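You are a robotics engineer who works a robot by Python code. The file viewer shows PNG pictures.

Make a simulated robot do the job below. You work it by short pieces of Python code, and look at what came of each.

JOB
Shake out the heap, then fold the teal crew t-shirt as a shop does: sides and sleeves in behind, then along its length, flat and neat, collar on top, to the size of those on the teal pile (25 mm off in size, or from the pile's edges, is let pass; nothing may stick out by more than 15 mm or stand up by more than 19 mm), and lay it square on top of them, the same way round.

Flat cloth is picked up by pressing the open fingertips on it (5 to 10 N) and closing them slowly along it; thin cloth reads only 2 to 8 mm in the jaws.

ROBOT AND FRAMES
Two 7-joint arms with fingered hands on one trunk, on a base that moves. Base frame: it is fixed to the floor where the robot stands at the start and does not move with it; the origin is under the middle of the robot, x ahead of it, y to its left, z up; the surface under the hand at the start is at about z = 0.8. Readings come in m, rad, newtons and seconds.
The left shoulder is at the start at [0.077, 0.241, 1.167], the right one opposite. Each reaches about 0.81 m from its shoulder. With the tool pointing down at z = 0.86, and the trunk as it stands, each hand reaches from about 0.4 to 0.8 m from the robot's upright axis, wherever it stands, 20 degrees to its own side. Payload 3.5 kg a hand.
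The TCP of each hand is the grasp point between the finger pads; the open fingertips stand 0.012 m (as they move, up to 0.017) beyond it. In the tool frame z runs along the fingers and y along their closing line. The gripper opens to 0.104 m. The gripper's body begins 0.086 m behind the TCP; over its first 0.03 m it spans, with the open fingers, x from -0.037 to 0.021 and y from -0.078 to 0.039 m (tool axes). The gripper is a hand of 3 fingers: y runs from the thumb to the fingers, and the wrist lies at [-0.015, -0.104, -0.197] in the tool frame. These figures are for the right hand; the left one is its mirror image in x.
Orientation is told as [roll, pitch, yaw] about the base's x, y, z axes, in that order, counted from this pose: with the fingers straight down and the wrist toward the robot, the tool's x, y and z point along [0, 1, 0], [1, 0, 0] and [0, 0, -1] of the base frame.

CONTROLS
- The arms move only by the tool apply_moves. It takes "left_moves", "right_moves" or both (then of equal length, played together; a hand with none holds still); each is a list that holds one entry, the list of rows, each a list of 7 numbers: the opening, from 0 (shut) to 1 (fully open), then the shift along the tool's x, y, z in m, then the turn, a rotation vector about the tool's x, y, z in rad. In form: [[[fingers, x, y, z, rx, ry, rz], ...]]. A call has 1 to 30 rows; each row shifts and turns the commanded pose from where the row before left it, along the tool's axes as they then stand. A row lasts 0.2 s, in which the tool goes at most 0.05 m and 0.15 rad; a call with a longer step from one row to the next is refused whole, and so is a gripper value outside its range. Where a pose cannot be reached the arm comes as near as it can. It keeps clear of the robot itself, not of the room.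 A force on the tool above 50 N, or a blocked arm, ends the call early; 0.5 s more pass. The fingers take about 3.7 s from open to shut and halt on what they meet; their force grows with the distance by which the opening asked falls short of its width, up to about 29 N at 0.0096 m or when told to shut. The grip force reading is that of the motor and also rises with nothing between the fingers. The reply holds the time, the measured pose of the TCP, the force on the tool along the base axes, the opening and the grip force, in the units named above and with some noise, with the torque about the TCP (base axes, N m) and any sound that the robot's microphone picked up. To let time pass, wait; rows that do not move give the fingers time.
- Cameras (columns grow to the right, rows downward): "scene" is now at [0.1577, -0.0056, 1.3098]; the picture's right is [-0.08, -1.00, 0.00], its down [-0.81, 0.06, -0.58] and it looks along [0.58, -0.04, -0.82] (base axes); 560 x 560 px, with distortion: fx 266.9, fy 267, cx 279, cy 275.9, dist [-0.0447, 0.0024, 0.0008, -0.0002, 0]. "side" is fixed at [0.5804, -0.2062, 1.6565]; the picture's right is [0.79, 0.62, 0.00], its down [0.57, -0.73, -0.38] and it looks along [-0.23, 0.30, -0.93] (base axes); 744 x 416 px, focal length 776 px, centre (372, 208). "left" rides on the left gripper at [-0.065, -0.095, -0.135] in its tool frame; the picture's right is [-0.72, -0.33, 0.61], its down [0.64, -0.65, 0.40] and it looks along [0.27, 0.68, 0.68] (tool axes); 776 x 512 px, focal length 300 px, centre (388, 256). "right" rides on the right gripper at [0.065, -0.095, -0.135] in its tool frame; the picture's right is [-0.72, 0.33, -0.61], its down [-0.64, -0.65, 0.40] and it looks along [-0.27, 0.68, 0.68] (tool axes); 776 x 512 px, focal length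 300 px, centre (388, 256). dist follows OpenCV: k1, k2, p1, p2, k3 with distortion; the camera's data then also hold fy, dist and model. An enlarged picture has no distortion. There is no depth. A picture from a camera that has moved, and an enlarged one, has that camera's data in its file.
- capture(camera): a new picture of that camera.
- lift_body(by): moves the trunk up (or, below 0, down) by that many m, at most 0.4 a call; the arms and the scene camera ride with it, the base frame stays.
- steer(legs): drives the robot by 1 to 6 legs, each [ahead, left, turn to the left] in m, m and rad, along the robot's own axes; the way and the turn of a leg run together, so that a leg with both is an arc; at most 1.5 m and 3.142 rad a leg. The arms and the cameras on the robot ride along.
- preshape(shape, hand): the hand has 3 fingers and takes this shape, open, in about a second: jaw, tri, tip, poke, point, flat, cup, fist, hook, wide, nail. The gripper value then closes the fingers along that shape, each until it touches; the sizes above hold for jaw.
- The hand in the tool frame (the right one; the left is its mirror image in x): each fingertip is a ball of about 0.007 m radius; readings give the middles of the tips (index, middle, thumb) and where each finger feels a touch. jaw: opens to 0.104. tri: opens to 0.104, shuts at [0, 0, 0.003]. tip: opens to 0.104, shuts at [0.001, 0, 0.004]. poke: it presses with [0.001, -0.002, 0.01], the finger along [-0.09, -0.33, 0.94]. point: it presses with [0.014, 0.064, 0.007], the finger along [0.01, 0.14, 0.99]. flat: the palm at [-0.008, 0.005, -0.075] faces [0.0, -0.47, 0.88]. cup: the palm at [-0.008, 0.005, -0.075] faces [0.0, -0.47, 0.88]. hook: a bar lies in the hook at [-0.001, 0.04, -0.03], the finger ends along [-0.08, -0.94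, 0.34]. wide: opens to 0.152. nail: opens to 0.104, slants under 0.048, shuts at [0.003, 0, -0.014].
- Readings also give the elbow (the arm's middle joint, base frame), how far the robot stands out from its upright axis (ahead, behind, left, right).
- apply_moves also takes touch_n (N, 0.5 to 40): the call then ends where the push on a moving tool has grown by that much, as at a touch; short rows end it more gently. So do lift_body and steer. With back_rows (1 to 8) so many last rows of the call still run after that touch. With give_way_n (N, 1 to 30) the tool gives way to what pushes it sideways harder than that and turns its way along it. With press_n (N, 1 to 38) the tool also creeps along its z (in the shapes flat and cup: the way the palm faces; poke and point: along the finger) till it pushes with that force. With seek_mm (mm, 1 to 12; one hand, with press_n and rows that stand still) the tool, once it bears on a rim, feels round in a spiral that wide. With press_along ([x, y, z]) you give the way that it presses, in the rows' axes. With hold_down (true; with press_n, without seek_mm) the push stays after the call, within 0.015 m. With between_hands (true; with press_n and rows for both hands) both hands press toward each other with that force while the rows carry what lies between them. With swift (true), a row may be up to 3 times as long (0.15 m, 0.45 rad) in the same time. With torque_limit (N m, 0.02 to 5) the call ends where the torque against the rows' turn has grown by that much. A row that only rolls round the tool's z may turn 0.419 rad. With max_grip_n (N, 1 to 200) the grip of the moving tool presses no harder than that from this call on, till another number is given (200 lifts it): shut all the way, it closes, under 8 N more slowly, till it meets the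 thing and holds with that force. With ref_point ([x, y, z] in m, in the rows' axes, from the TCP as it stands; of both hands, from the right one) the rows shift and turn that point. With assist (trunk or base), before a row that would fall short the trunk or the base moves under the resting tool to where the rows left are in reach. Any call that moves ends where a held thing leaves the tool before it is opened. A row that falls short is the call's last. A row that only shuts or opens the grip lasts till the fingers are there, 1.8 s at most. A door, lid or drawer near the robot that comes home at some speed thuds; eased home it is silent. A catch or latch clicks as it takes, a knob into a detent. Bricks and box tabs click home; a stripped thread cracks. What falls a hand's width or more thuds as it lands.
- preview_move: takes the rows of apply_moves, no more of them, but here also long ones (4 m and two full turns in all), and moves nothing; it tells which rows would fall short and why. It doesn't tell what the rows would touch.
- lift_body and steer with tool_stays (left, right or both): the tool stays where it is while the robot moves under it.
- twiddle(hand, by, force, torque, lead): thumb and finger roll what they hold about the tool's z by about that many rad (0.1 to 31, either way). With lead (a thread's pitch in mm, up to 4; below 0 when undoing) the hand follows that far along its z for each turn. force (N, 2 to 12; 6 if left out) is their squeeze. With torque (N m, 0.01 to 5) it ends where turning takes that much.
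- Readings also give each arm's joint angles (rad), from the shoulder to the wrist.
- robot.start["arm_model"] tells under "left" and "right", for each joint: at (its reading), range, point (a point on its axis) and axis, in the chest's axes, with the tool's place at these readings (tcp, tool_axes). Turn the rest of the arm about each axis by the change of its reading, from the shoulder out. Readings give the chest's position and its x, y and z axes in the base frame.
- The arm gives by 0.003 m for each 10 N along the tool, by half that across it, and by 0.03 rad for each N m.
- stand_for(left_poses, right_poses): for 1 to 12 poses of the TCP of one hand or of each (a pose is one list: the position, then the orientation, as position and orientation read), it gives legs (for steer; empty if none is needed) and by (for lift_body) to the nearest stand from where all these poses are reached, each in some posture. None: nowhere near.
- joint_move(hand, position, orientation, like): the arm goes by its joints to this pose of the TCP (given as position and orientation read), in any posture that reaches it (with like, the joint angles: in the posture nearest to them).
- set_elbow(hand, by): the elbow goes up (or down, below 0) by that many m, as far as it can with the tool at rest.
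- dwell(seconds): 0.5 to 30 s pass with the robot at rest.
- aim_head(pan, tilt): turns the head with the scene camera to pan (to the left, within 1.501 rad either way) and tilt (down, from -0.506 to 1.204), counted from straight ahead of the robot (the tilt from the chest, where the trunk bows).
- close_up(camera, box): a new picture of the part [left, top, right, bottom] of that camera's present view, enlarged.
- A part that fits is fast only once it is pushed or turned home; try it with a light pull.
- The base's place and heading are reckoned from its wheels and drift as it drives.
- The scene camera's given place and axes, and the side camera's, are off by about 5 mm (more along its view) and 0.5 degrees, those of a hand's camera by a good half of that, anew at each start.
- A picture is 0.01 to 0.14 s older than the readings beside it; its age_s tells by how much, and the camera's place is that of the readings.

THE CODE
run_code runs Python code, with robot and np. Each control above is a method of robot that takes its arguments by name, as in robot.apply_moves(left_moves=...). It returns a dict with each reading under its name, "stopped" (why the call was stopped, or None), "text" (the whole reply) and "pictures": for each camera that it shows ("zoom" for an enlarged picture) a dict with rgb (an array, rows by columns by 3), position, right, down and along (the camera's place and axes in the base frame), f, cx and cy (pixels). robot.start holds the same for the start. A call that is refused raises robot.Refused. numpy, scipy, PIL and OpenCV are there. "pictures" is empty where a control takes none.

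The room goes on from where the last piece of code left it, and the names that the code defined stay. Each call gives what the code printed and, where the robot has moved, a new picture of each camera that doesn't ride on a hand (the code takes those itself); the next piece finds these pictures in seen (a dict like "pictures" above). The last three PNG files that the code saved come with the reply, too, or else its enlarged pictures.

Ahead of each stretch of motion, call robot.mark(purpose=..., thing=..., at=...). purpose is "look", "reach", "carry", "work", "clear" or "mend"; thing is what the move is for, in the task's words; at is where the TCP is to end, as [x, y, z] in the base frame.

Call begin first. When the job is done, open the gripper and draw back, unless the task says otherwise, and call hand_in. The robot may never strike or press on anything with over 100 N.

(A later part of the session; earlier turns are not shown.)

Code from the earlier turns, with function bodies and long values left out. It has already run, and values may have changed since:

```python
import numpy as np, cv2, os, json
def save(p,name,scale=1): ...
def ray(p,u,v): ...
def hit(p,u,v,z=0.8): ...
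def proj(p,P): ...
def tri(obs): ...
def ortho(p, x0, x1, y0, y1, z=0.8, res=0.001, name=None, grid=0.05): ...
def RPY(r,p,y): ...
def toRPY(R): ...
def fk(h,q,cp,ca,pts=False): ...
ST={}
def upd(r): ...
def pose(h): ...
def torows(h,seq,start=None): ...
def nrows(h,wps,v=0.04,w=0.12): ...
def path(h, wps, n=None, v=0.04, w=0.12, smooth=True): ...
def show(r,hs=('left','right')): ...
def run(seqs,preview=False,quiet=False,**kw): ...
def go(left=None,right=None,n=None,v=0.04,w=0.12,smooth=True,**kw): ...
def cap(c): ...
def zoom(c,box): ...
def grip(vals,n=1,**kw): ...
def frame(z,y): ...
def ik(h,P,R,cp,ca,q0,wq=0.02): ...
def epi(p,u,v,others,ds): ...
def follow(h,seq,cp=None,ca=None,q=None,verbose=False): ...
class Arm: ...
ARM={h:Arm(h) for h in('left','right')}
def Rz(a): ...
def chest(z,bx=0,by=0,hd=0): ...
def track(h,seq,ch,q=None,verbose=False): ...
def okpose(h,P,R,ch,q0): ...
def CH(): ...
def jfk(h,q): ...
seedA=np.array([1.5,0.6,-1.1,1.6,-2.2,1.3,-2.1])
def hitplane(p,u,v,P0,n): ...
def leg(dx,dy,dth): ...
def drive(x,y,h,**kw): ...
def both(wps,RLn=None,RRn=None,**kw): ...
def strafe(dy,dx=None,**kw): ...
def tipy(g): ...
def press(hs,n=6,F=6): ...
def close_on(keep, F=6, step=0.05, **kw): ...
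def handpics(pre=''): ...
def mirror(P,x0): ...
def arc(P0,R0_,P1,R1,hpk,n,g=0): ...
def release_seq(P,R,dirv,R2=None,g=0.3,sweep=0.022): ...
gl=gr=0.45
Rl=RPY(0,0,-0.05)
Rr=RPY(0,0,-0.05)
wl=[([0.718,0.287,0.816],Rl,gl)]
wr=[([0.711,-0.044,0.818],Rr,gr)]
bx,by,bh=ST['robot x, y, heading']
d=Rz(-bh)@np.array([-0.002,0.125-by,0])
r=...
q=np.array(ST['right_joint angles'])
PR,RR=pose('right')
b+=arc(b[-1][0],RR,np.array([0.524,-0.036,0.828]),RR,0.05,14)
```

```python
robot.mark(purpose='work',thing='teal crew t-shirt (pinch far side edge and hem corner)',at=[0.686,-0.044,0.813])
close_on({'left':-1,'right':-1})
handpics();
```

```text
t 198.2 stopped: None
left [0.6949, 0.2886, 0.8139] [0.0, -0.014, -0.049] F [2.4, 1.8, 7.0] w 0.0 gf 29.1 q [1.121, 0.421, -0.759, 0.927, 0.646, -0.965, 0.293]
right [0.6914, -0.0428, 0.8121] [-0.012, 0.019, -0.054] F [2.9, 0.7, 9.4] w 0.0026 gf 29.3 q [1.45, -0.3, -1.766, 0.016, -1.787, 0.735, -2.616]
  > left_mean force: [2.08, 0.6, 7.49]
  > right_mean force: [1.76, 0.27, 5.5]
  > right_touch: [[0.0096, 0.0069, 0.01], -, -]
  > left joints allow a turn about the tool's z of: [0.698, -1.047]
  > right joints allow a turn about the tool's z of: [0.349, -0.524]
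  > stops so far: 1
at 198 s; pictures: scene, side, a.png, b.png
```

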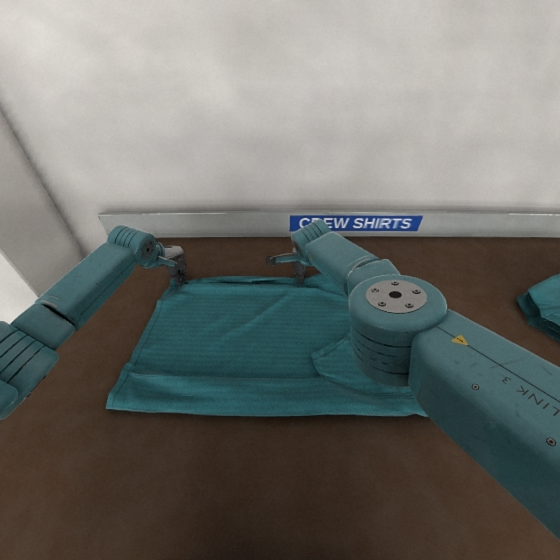

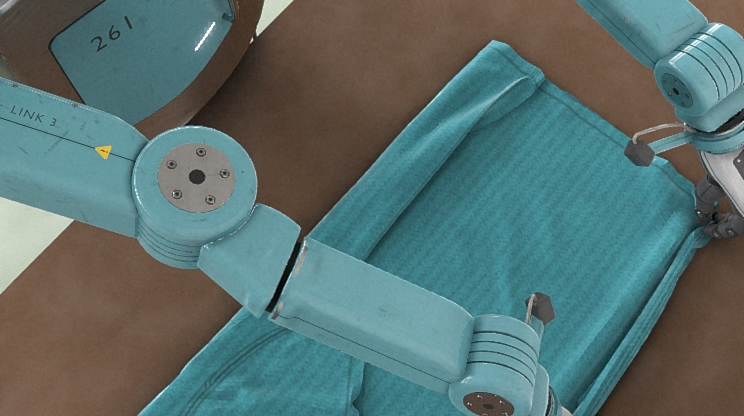

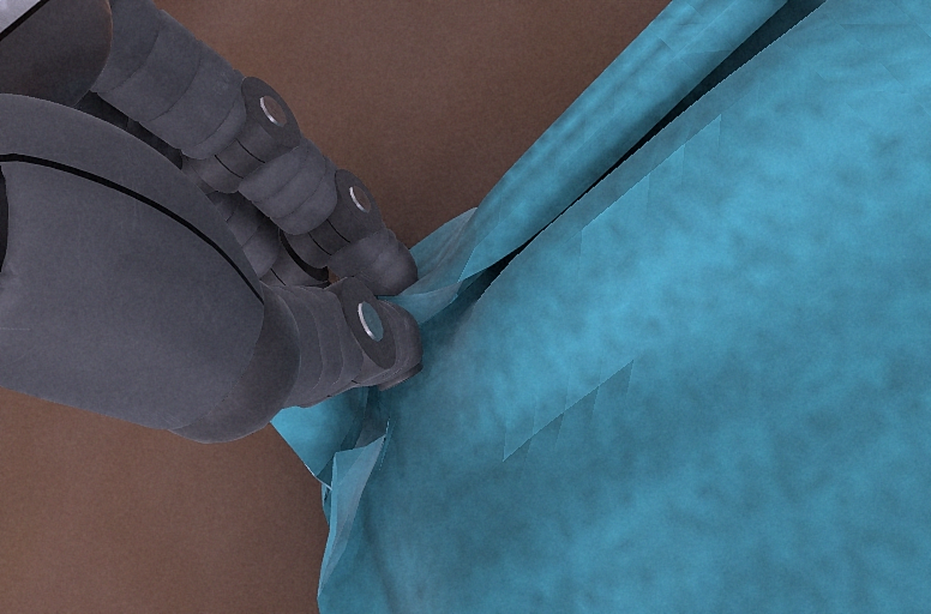

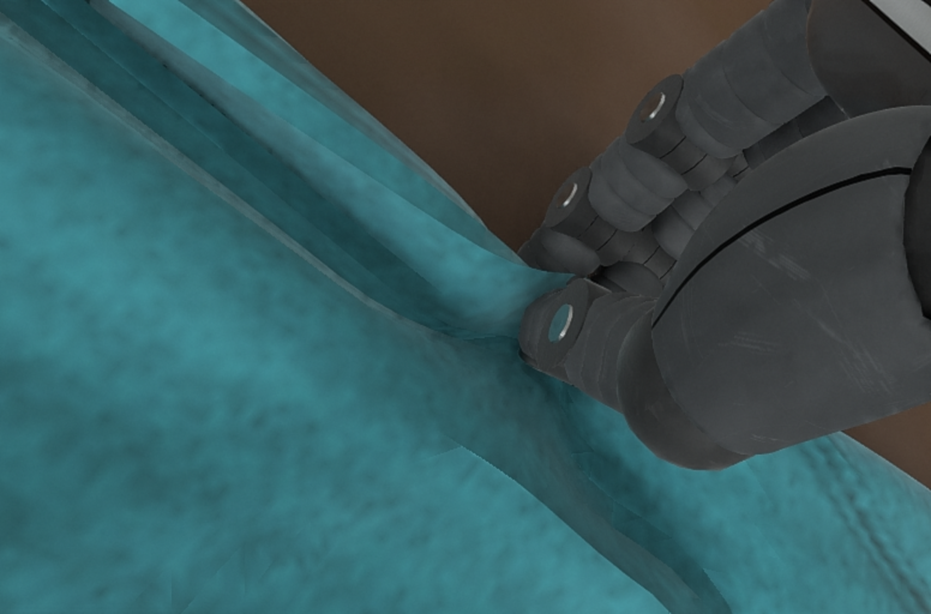

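```python
print(ST['chest position'],ST['chest axes'])
PL,RL=pose('left');PR,RR=pose('right')
tl=np.array([0.553,0.298,0.83]);tr=np.array([0.527,-0.037,0.832])
a=arc(PL,RL,tl,RPY(0,-0.1,-0.05),0.045,12);b=arc(PR,RR,tr,RPY(0,-0.1,-0.05),0.052,12)
run({'left':a,'right':b},preview=True);
```

```text
[0.041, 0.0311, 1.1681] [[0.9869, -0.0291, -0.1587], [0.0295, 0.9996, 0.0001], [0.1586, -0.0048, 0.9873]]
preview 12 rows: every row is in reach
left fingertips at the last pose, as now bent (base frame): [[0.558, 0.29, 0.825], [0.555, 0.307, 0.823], [0.546, 0.298, 0.825]]
right fingertips at the last pose, as now bent (base frame): [[0.528, -0.033, 0.822], [0.527, -0.049, 0.823], [0.518, -0.04, 0.825]]
at 198 s; pictures: scene, side
```

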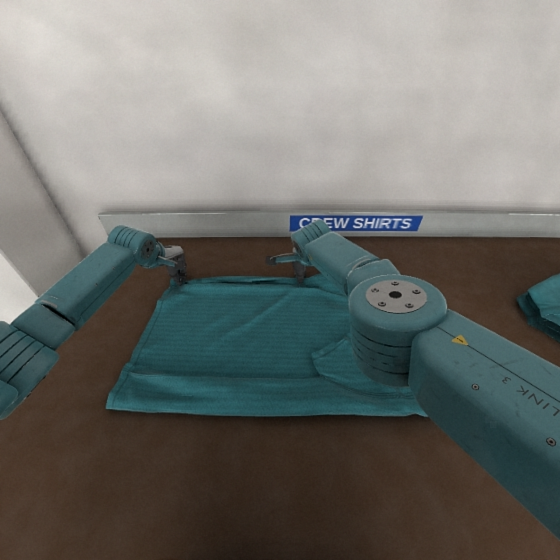

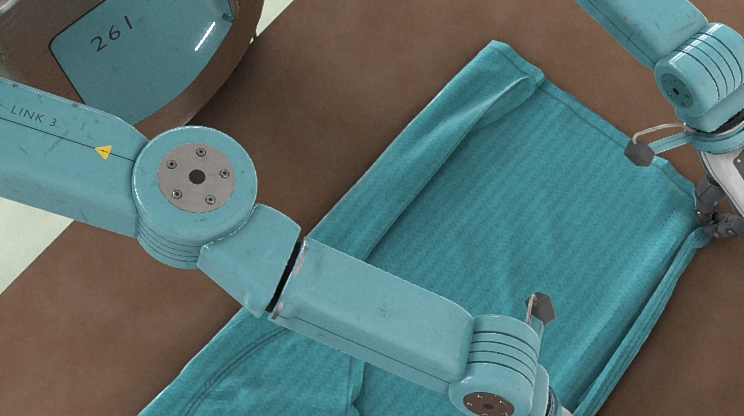

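```python
robot.mark(purpose='work',thing='teal crew t-shirt (fold far side in)',at=list(tr))
r=run({'left':a,'right':b});print(ST['chest position'])
S=cap('scene');ortho(S,0.25,0.85,-0.42,0.42,z=0.81,res=0.0008,name='a.png',grid=0.05)
SD=cap('side');ortho(SD,0.25,0.85,-0.42,0.42,z=0.815,res=0.0008,name='b.png',grid=0.05)
Rc=cap('right');save(Rc,'c.png',1.3)
```

```text
t 202.2 stopped: stopped in row 12 (right hand): the arm was blocked; the commanded pose is now the measured one
left [0.5522, 0.2951, 0.8288] [0.0, -0.086, -0.049] F [1.6, -1.9, 0.2] w 0.0 gf 29.0 q [0.6, 0.735, -0.646, 1.719, 0.44, -1.061, 0.646]
right [0.6753, -0.0407, 0.8375] [-0.017, 0.017, -0.054] F [-0.8, 3.0, 0.2] w 0.0004 gf 29.1 q [1.389, -0.302, -1.784, 0.019, -1.803, 0.712, -2.59]
  > left joints allow a turn about the tool's z of: [1.92, -2.443]
  > right joints allow a turn about the tool's z of: [0.0, 0.0]
  > stops so far: 2
  > stopped in row 12 (right hand): the arm was blocked; the commanded pose is now the measured one
[0.03, 0.0315, 1.2079]
at 202 s; pictures: scene, side, a.png, b.png, c.png
```

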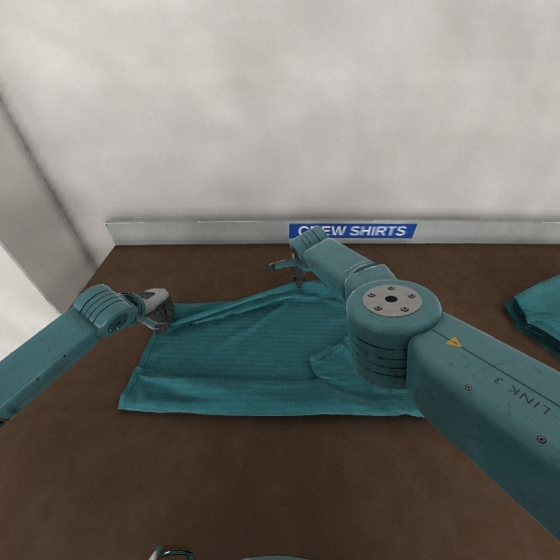

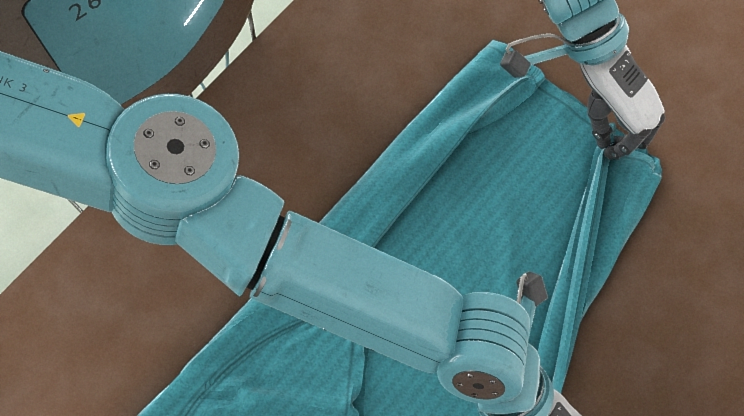

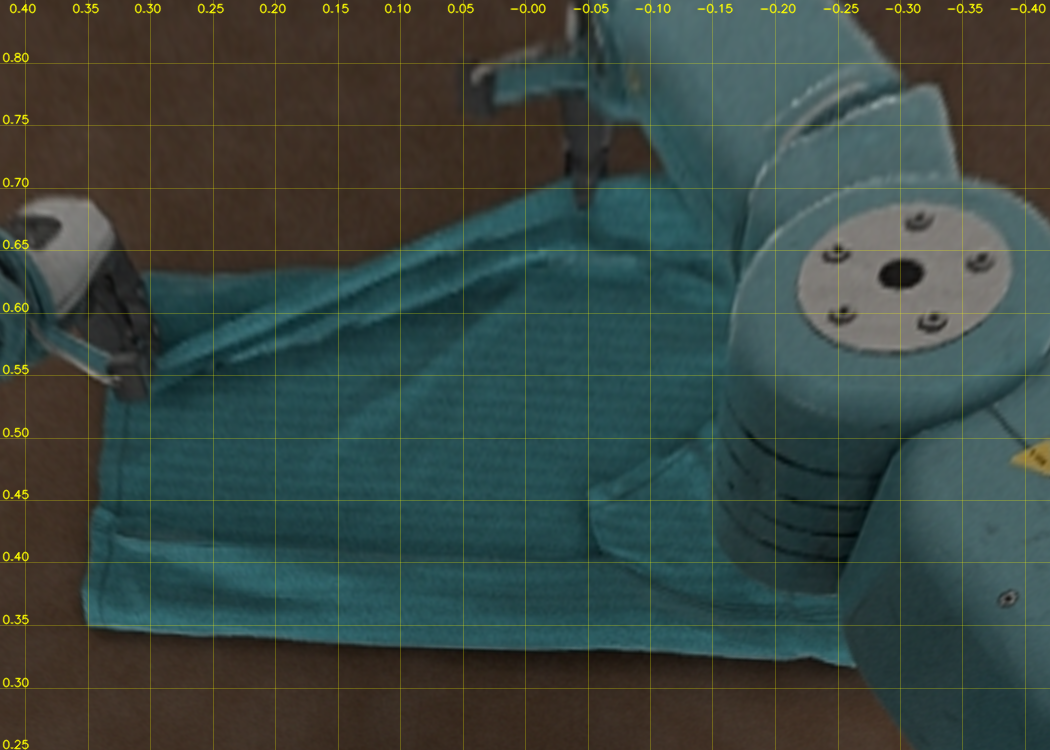

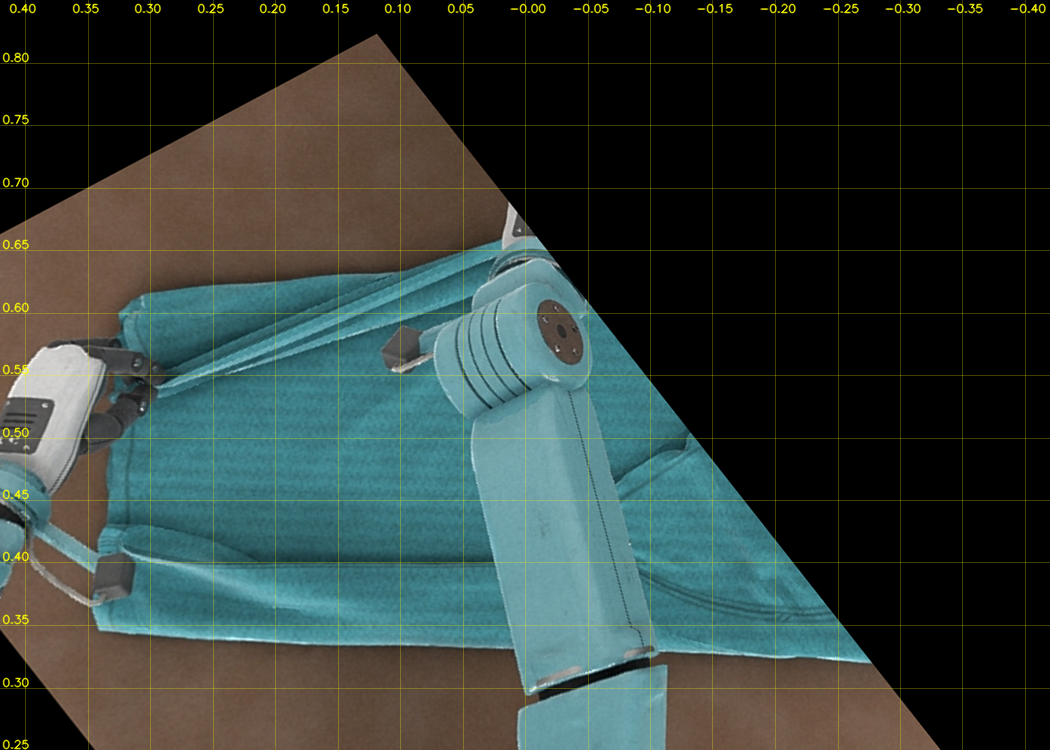

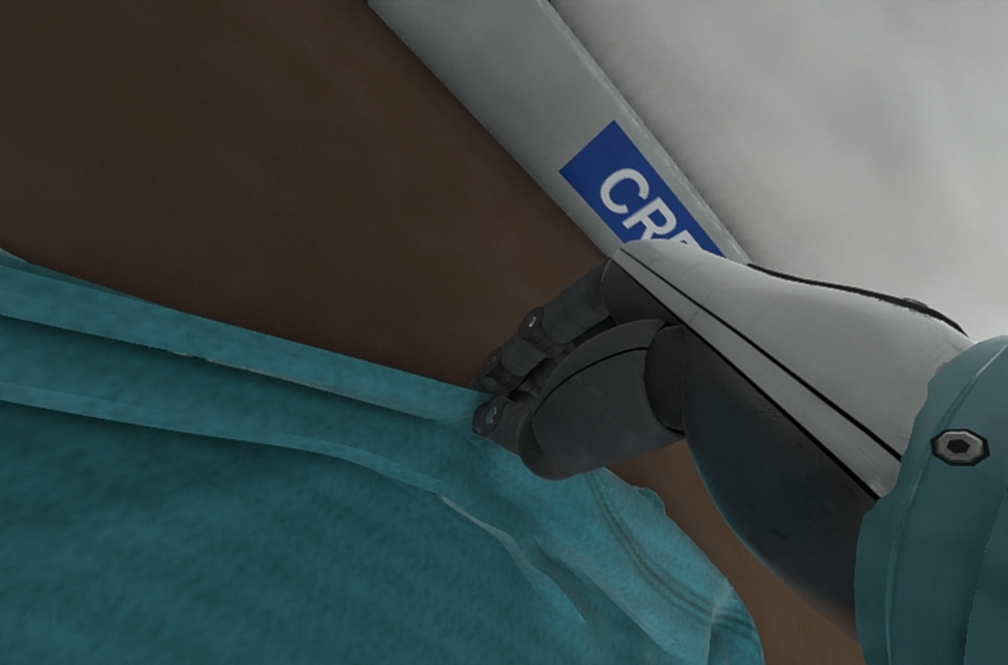

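```python
c,C=CH();q0=np.array(ST['right_joint angles']);tp=np.array([0.635,-0.035,0.868]);Rt=RPY(0,-0.03,-0.05)
seed=q0.copy();seed[3]=0.9;seed[1]=0.1
q1,e,ps=ARM['right'].ik(C.T@(tp-c),C.T@Rt,seed,it=60);print(q1.round(2),e)
for s in np.linspace(0,1,6): p,R_=jfk('right',q0+(q1-q0)*s);print(p,toRPY(R_))
robot.mark(purpose='mend',thing='teal crew t-shirt (far side: free the straight elbow)',at=list(tp))
try:
    r=upd(robot.joint_move(hand='right',position=[float(x) for x in tp],orientation=[0,-0.03,-0.05],like=[float(x) for x in q1]));show(r)
except robot.Refused as ex: print('refused',ex)
```

```text
[ 1.57  0.14 -1.89  1.07 -2.22  0.92 -1.83] 0.00020458612173265787
[ 0.6756 -0.0416  0.8376] [-0.0187  0.0172 -0.0543]
[ 0.6778 -0.0352  0.8433] [-0.0195  0.0186 -0.0474]
[ 0.6745 -0.0319  0.849 ] [-0.0216  0.0146 -0.0445]
[ 0.6662 -0.0313  0.8548] [-0.0213  0.0049 -0.0446]
[ 0.653  -0.0326  0.861 ] [-0.0152 -0.01   -0.0466]
[ 0.635 -0.035  0.868] [ 0.0002 -0.0293 -0.05  ]
t 204.4 stopped: None
left [0.5527, 0.2959, 0.8283] [0.0, -0.084, -0.047] F [0.1, -0.5, 0.0] w 0.0 gf 29.4 q [0.6, 0.733, -0.646, 1.716, 0.442, -1.061, 0.642]
right [0.6358, -0.0348, 0.8676] [-0.005, -0.03, -0.049] F [0.1, 1.1, 0.0] w 0.0004 gf 28.6 q [1.569, 0.134, -1.894, 1.059, -2.218, 0.916, -1.833]
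  > stops so far: 2
at 204 s; pictures: scene, side
```

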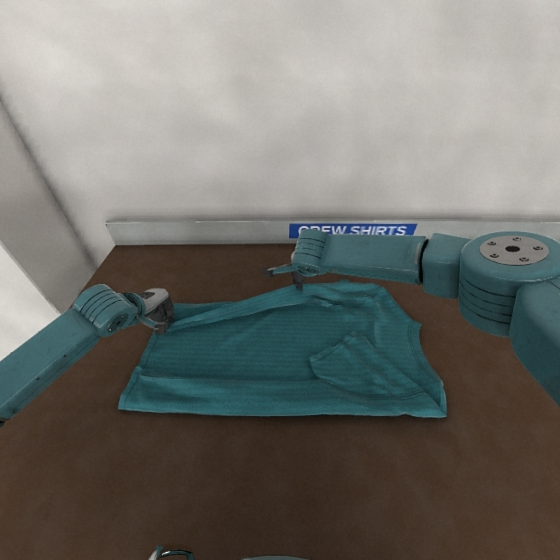

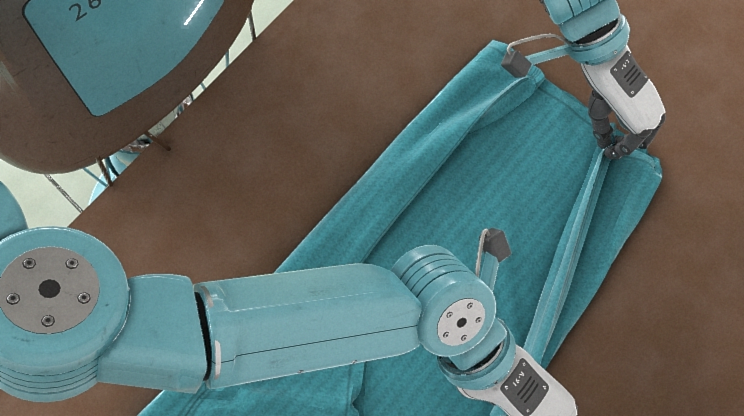

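```python
robot.mark(purpose='work',thing='teal crew t-shirt (fold far side in)',at=[0.535,-0.037,0.832])
go(right=[([0.60,-0.037,0.876],[0,-0.05,-0.05],0),([0.555,-0.038,0.858],[0,-0.1,-0.05],0),([0.535,-0.038,0.834],[0,-0.1,-0.05],0)],v=0.018)
S=cap('scene');ortho(S,0.25,0.85,-0.42,0.42,z=0.81,res=0.0008,name='a.png',grid=0.05)
SD=cap('side');ortho(SD,0.25,0.85,-0.42,0.42,z=0.815,res=0.0008,name='b.png',grid=0.05)
Rc=cap('right');save(Rc,'c.png',1.3)
```

```text
t 206.2 stopped: None
right [0.535, -0.0382, 0.8345] [0.007, -0.1, -0.049] F [0.2, 1.0, 0.0] w 0.0004 gf 29.2 q [1.553, 0.321, -1.976, 1.644, -2.587, 1.148, -1.365]
  > right joints allow a turn about the tool's z of: [1.745, -1.047]
  > stops so far: 2
at 206 s; pictures: scene, side, a.png, b.png, c.png
```

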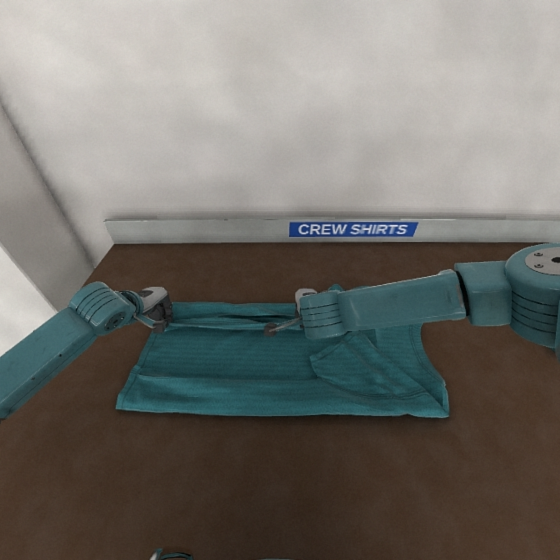

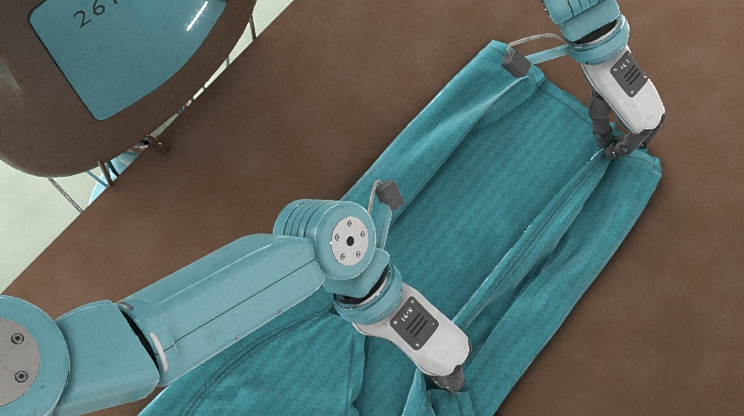

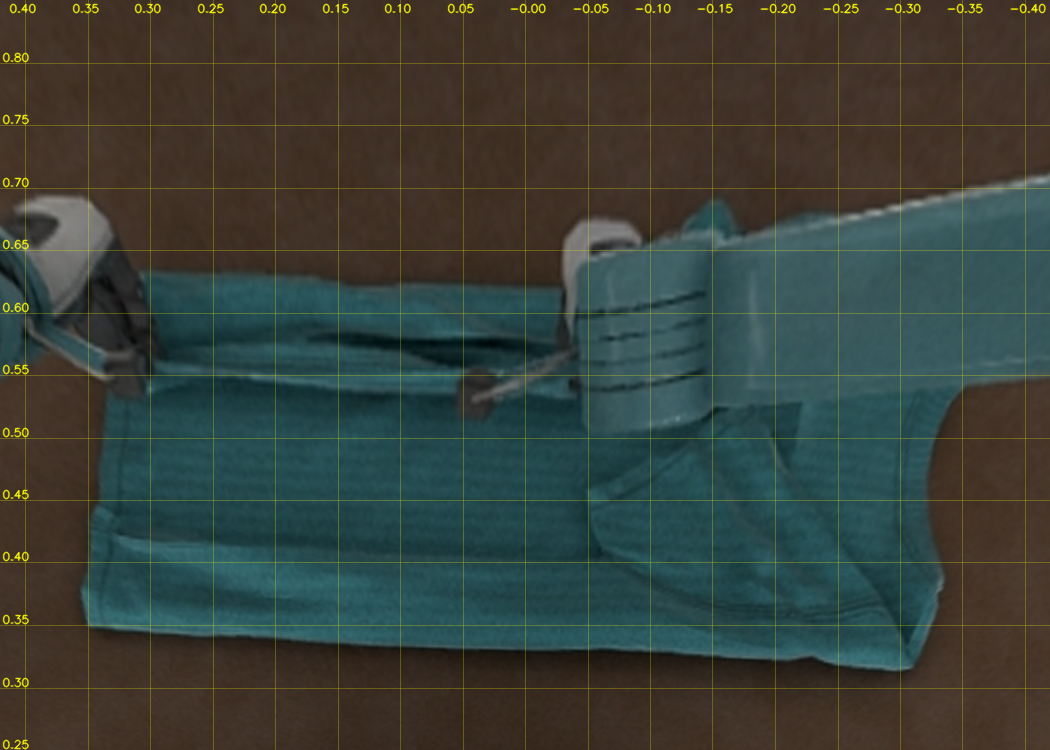

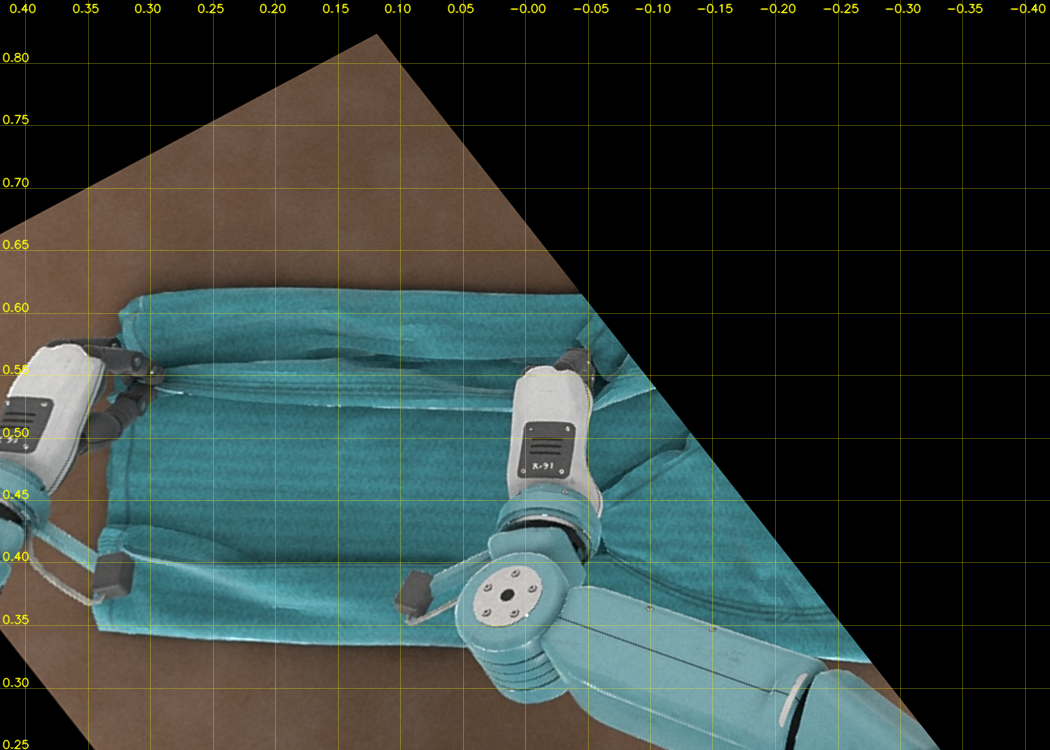

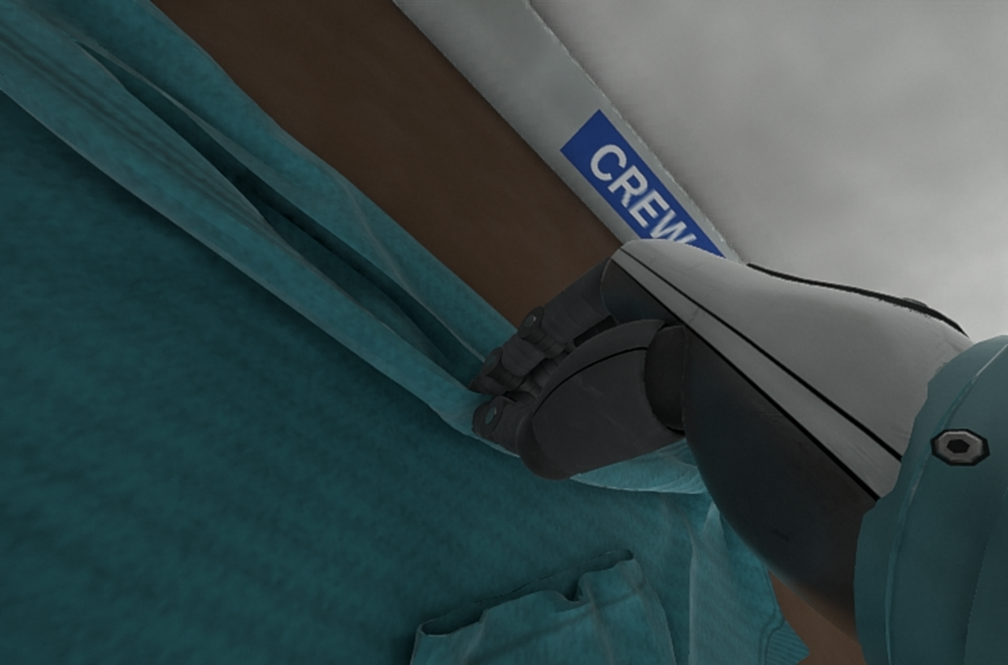

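```python
PL,RL=pose('left');PR,RR=pose('right')
a=release_seq(PL+[0,0,-0.004],RL,[-1,0.05,0],RPY(0,0,-0.05),sweep=0.03);b=release_seq(PR+[0,0,-0.007],RR,[-1,0.05,0],RPY(0,0,-0.05),sweep=0.03)
a+=[(a[-1][0]+np.array([0,0.015*i,0.012*i]),a[-1][1],0.3) for i in range(1,6)]
tgt=np.array([0.66,-0.17,0.93])
b+=[(b[-1][0]+(tgt-b[-1][0])*i/5,b[-1][1],0.3+0.02*i) for i in range(1,6)]
r=run({'left':a,'right':b},preview=True)
if 'every row is in reach' in r['text']:
    robot.mark(purpose='reach',thing='teal crew t-shirt (let go of the far flap, on to the far cuff)',at=list(tgt))
    run({'left':a,'right':b})
    S=cap('scene');ortho(S,0.25,0.85,-0.42,0.42,z=0.81,res=0.0008,name='a.png',grid=0.05)
    SD=cap('side');ortho(SD,0.25,0.85,-0.42,0.42,z=0.815,res=0.0008,name='b.png',grid=0.05)
    Rc=cap('right');save(Rc,'c.png',1.3)
```

```text
preview 15 rows: every row is in reach
left fingertips at the last pose, as now bent (base frame): [[0.528, 0.365, 0.96], [0.525, 0.382, 0.959], [0.516, 0.373, 0.961]]
right fingertips at the last pose, as now bent (base frame): [[0.665, -0.164, 0.926], [0.664, -0.182, 0.927], [0.656, -0.171, 0.929]]
t 210.3 stopped: None
left [0.5237, 0.373, 0.9644] [0.0, 0.0, -0.049] F [0.0, 0.7, -0.4] w 0.0311 gf 0.0 q [0.754, 1.011, -0.415, 1.923, 0.892, -1.4, 0.508]
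right [0.6588, -0.1703, 0.9302] [0.0, -0.002, -0.049] F [-0.5, 0.0, 0.5] w 0.0411 gf 0.1 q [1.733, 0.473, -1.834, 1.206, -2.0, 0.908, -2.161]
  > left joints allow a turn about the tool's z of: [2.967, -2.618]
  > right joints allow a turn about the tool's z of: [1.047, -0.349]
  > stops so far: 2
at 210 s; pictures: scene, side, a.png, b.png, c.png
```

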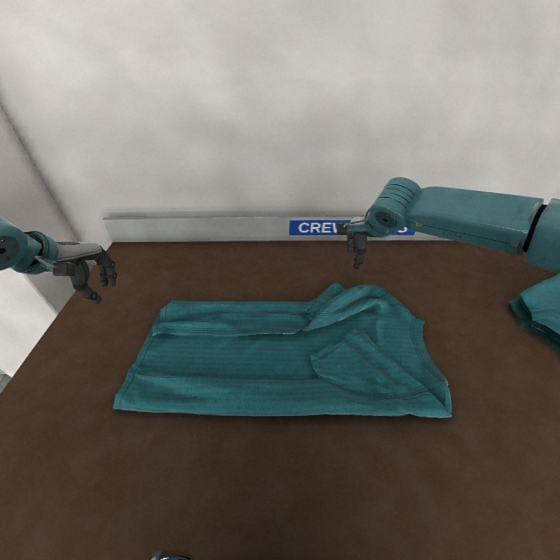

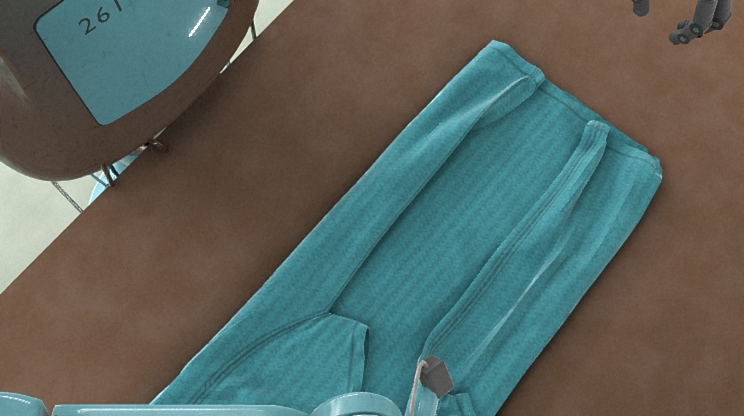

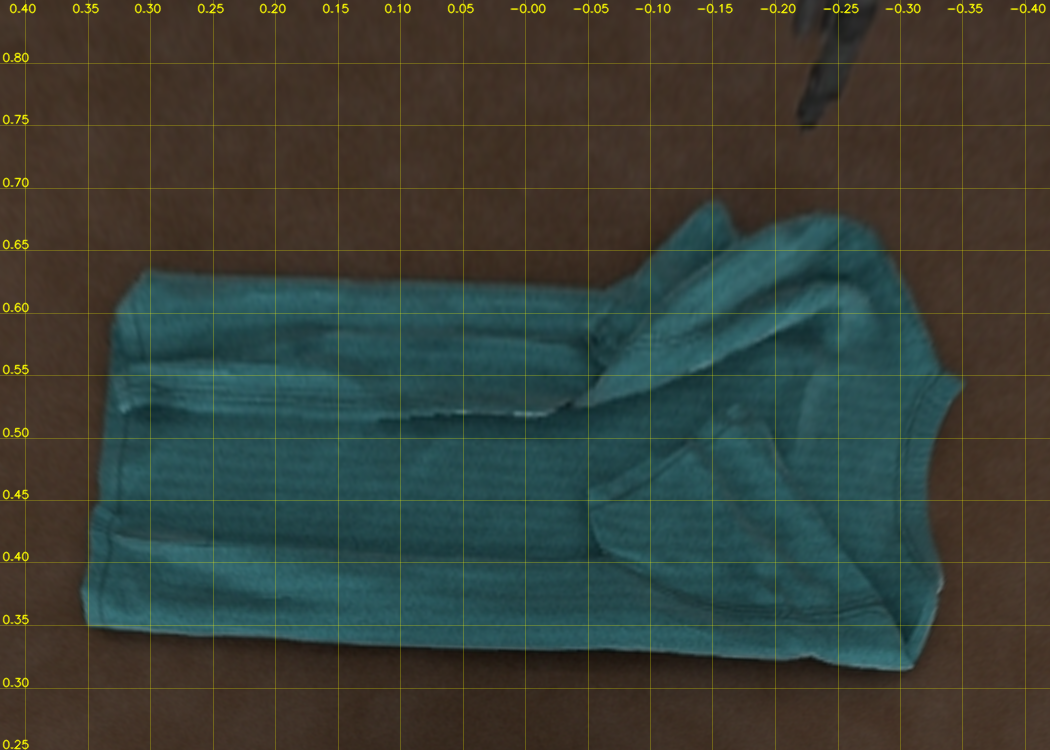

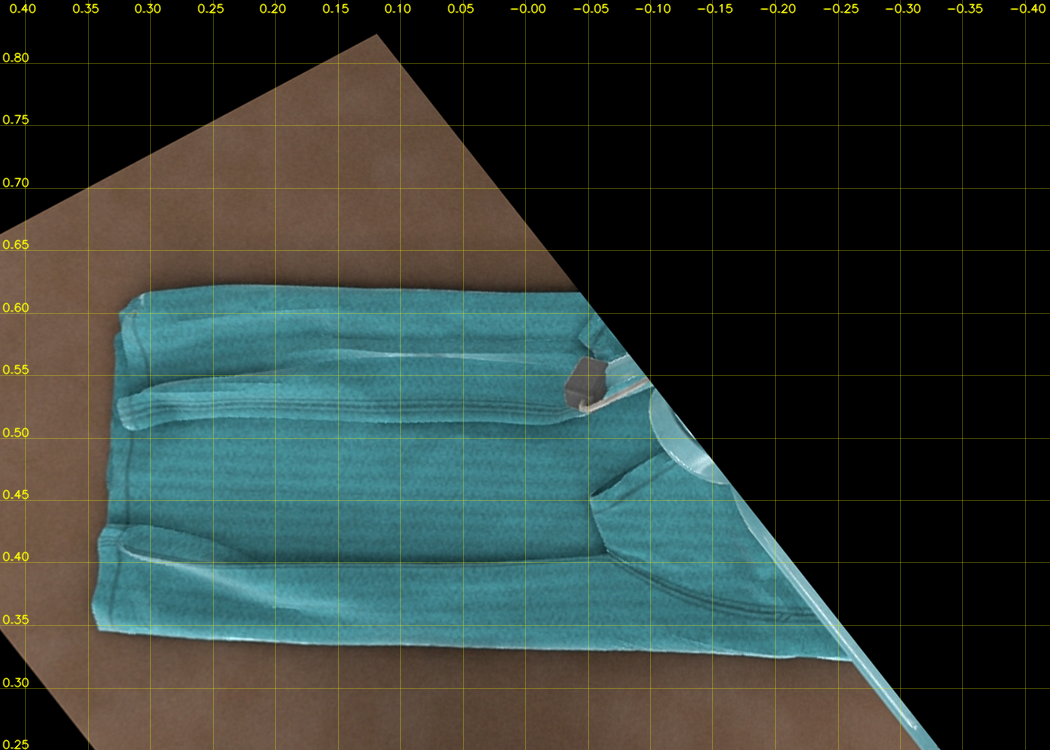

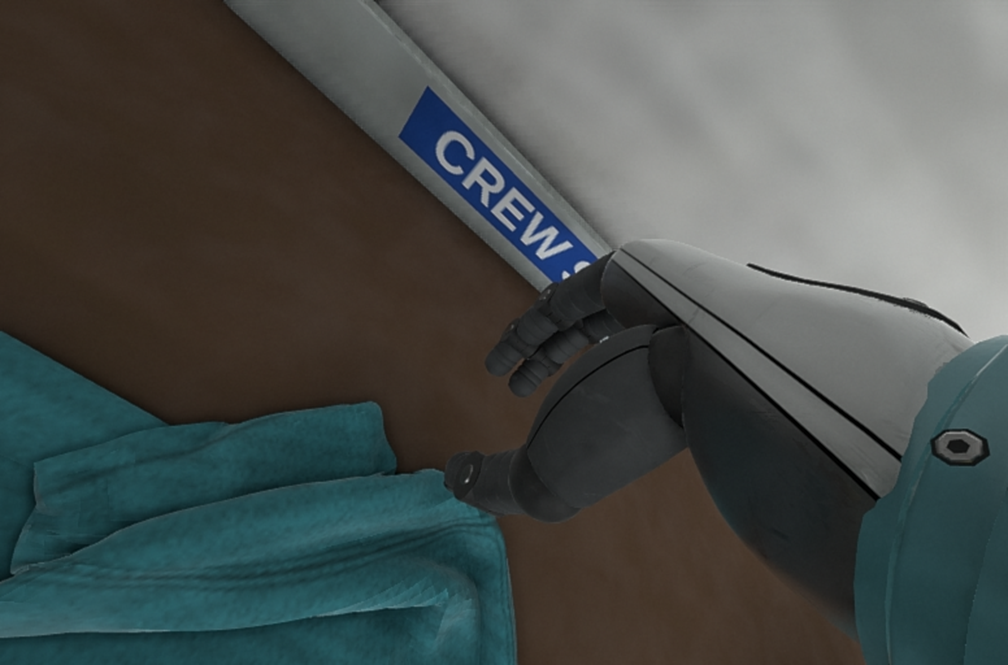

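```python
Zs=zoom('scene',[290,265,410,365]);save(Zs,'a.png',1.7)
Zr=zoom('right',[0,270,420,512]);save(Zr,'b.png',1.3)
print(ST['chest position'])
for z in (0.803,0.81,0.82): print(z,hit(Rc,377/1.3,404/1.3,z),hit(Rc,396/1.3,465/1.3,z),hit(Rc,240/1.3,422/1.3,z),hit(Rc,300/1.3,482/1.3,z+0.015))
```

```text
[0.0349, 0.0313, 1.1912]
0.803 [ 0.6916 -0.1487  0.803 ] [ 0.6628 -0.1818  0.803 ] [ 0.6377 -0.0887  0.803 ] [ 0.6226 -0.1331  0.818 ]
0.81 [ 0.6883 -0.1474  0.81  ] [ 0.6602 -0.1796  0.81  ] [ 0.6359 -0.0891  0.81  ] [ 0.6211 -0.1322  0.825 ]
0.82 [ 0.6835 -0.1456  0.82  ] [ 0.6566 -0.1765  0.82  ] [ 0.6332 -0.0895  0.82  ] [ 0.6188 -0.1309  0.835 ]
at 210 s; pictures: a.png, b.png
```

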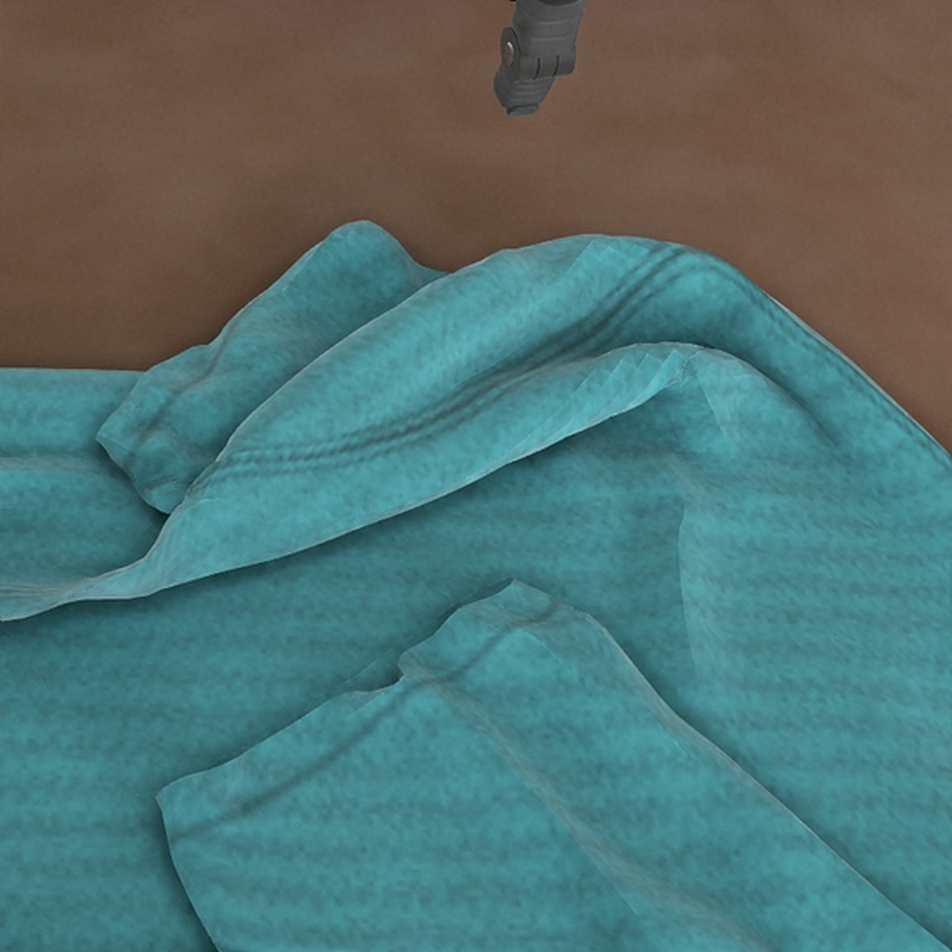

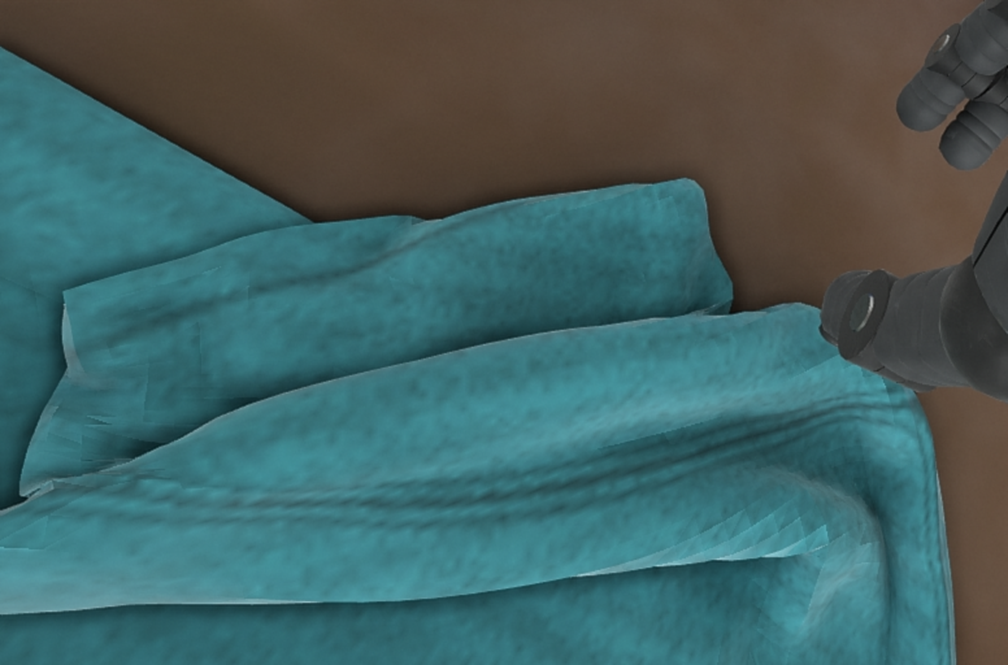

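```python
robot.mark(purpose='reach',thing='teal crew t-shirt (far cuff)',at=[0.686,-0.142,0.813])
r=upd(robot.lift_body(by=-0.04));show(r);print(ST['chest position'])
gr=0.38;Rr=RPY(0,0,0.05)
pr2=np.array([0.659,-0.143,0.822])+tipy(gr)*Rr[:,1];print(pr2)
print(track('right',[(pr2-[0,0,0.012],Rr,0)],CH()))
r=go(right=[(pr2+[0,0,0.035],Rr,gr),(pr2-[0,0,0.012],Rr,gr)],v=0.02,preview=True)
qq=track('right',[(pr2-[0,0,0.012],Rr,0)],CH())[0]
if 'every row is in reach' in r['text'] and qq[3]>0.6:
    go(right=[(pr2+[0,0,0.035],Rr,gr),(pr2,Rr,gr)],v=0.02,quiet=True)
    press(['right'],n=6)
    save(zoom('right',[206,210,486,420]),'b.png',1.2)
```

```text
t 211.4 stopped: None
left [0.5232, 0.3725, 0.9246] [0.0, -0.002, -0.049] F [-0.1, 0.8, -0.3] w 0.0311 gf 0.2 q [0.714, 1.007, -0.333, 1.979, 0.881, -1.429, 0.508]
right [0.6584, -0.1701, 0.8904] [0.0, -0.002, -0.051] F [-0.3, 0.4, 0.5] w 0.0411 gf 0.1 q [1.688, 0.525, -1.681, 1.293, -2.115, 1.004, -2.155]
  > stops so far: 2
[0.0473, 0.031, 1.1519]
[ 0.6857 -0.1417  0.822 ]
(array([ 1.551 ,  0.3295, -1.73  ,  0.943 , -2.0637,  0.7695, -2.3336]), np.float64(0.00021166264791920968), np.float64(0.6684199688326173))
preview 5 rows: every row is in reach
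right fingertips at the last pose, as now bent (base frame): [[0.714, -0.135, 0.805], [0.715, -0.152, 0.805], [0.658, -0.144, 0.807]]
t 214.2 stopped: None
right [0.6861, -0.1413, 0.814] [0.0, 0.005, 0.044] F [0.1, -0.1, 5.3] w 0.04 gf 0.0 q [1.543, 0.328, -1.693, 0.937, -2.075, 0.796, -2.349]
  > left_mean force: [-0.07, 0.68, -0.38]
  > right_mean force: [-0.16, 0.03, 2.18]
  > right joints allow a turn about the tool's z of: [0.873, -0.349]
  > stops so far: 2
at 214 s; pictures: scene, side, b.png
```

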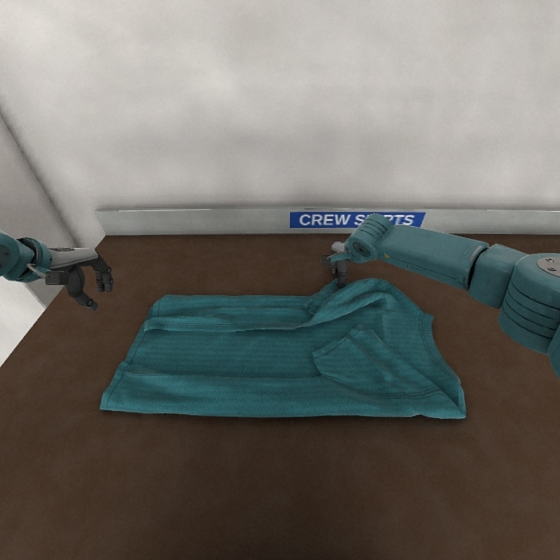

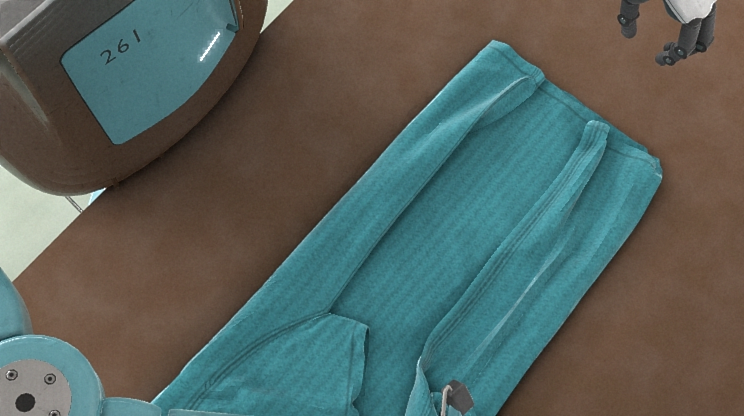

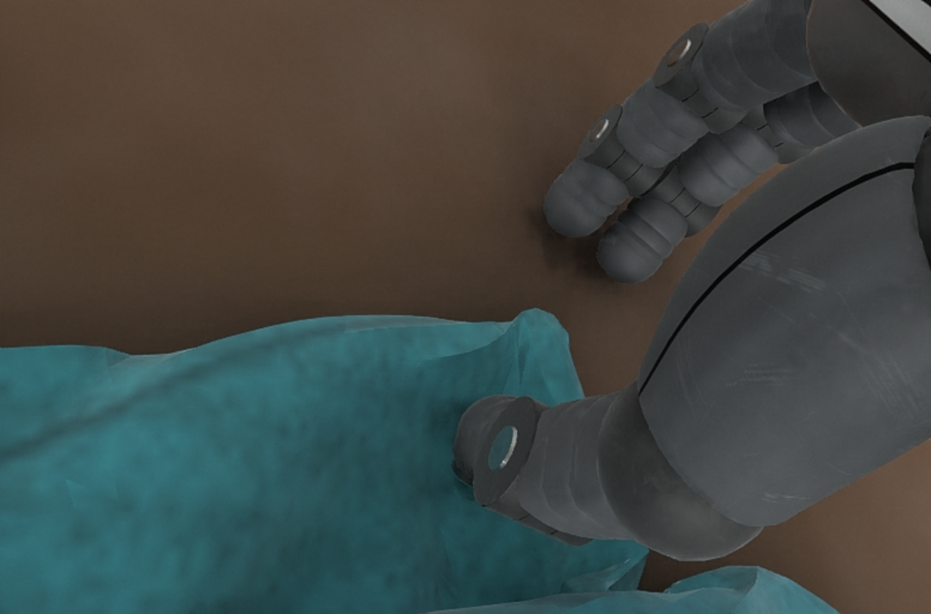

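```python
robot.mark(purpose='work',thing='teal crew t-shirt (fold far sleeve in)',at=[0.43,-0.18,0.835])
close_on({'right':-1})
PR,RR=pose('right')
wr=[(PR+[0.008,0.004,0.02],RR,0),([0.668,-0.135,0.875],RR,0),([0.635,-0.15,0.925],RR,0),([0.58,-0.17,0.95],[0,-0.05,0],0)]
r=go(right=wr,v=0.022,preview=True)
if 'every row is in reach' in r['text']:
    go(right=wr,v=0.022)
    save(zoom('scene',[280,240,440,400]),'a.png',1.7);save(cap('right'),'b.png',1.3)
```

```text
t 216.7 stopped: None
right [0.6663, -0.1421, 0.8131] [0.0, 0.003, 0.044] F [-1.0, 0.2, 5.4] w 0.0022 gf 29.4 q [1.55, 0.403, -1.71, 1.101, -2.15, 0.827, -2.232]
  > left_mean force: [-0.02, 0.63, -0.4]
  > right_mean force: [1.75, 0.49, 5.97]
  > right joints allow a turn about the tool's z of: [1.047, -0.349]
  > stops so far: 2
preview 9 rows: every row is in reach
right fingertips at the last pose, as now bent (base frame): [[0.578, -0.166, 0.945], [0.58, -0.181, 0.944], [0.565, -0.171, 0.944]]
t 219.1 stopped: None
right [0.5791, -0.1704, 0.9476] [-0.004, -0.051, 0.003] F [0.0, 0.3, 0.0] w 0.0 gf 28.7 q [1.791, 0.764, -1.658, 1.803, -2.183, 1.169, -1.988]
  > right joints allow a turn about the tool's z of: [2.269, -0.524]
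  > stops so far: 2
at 220 s; pictures: scene, side, a.png, b.png
```

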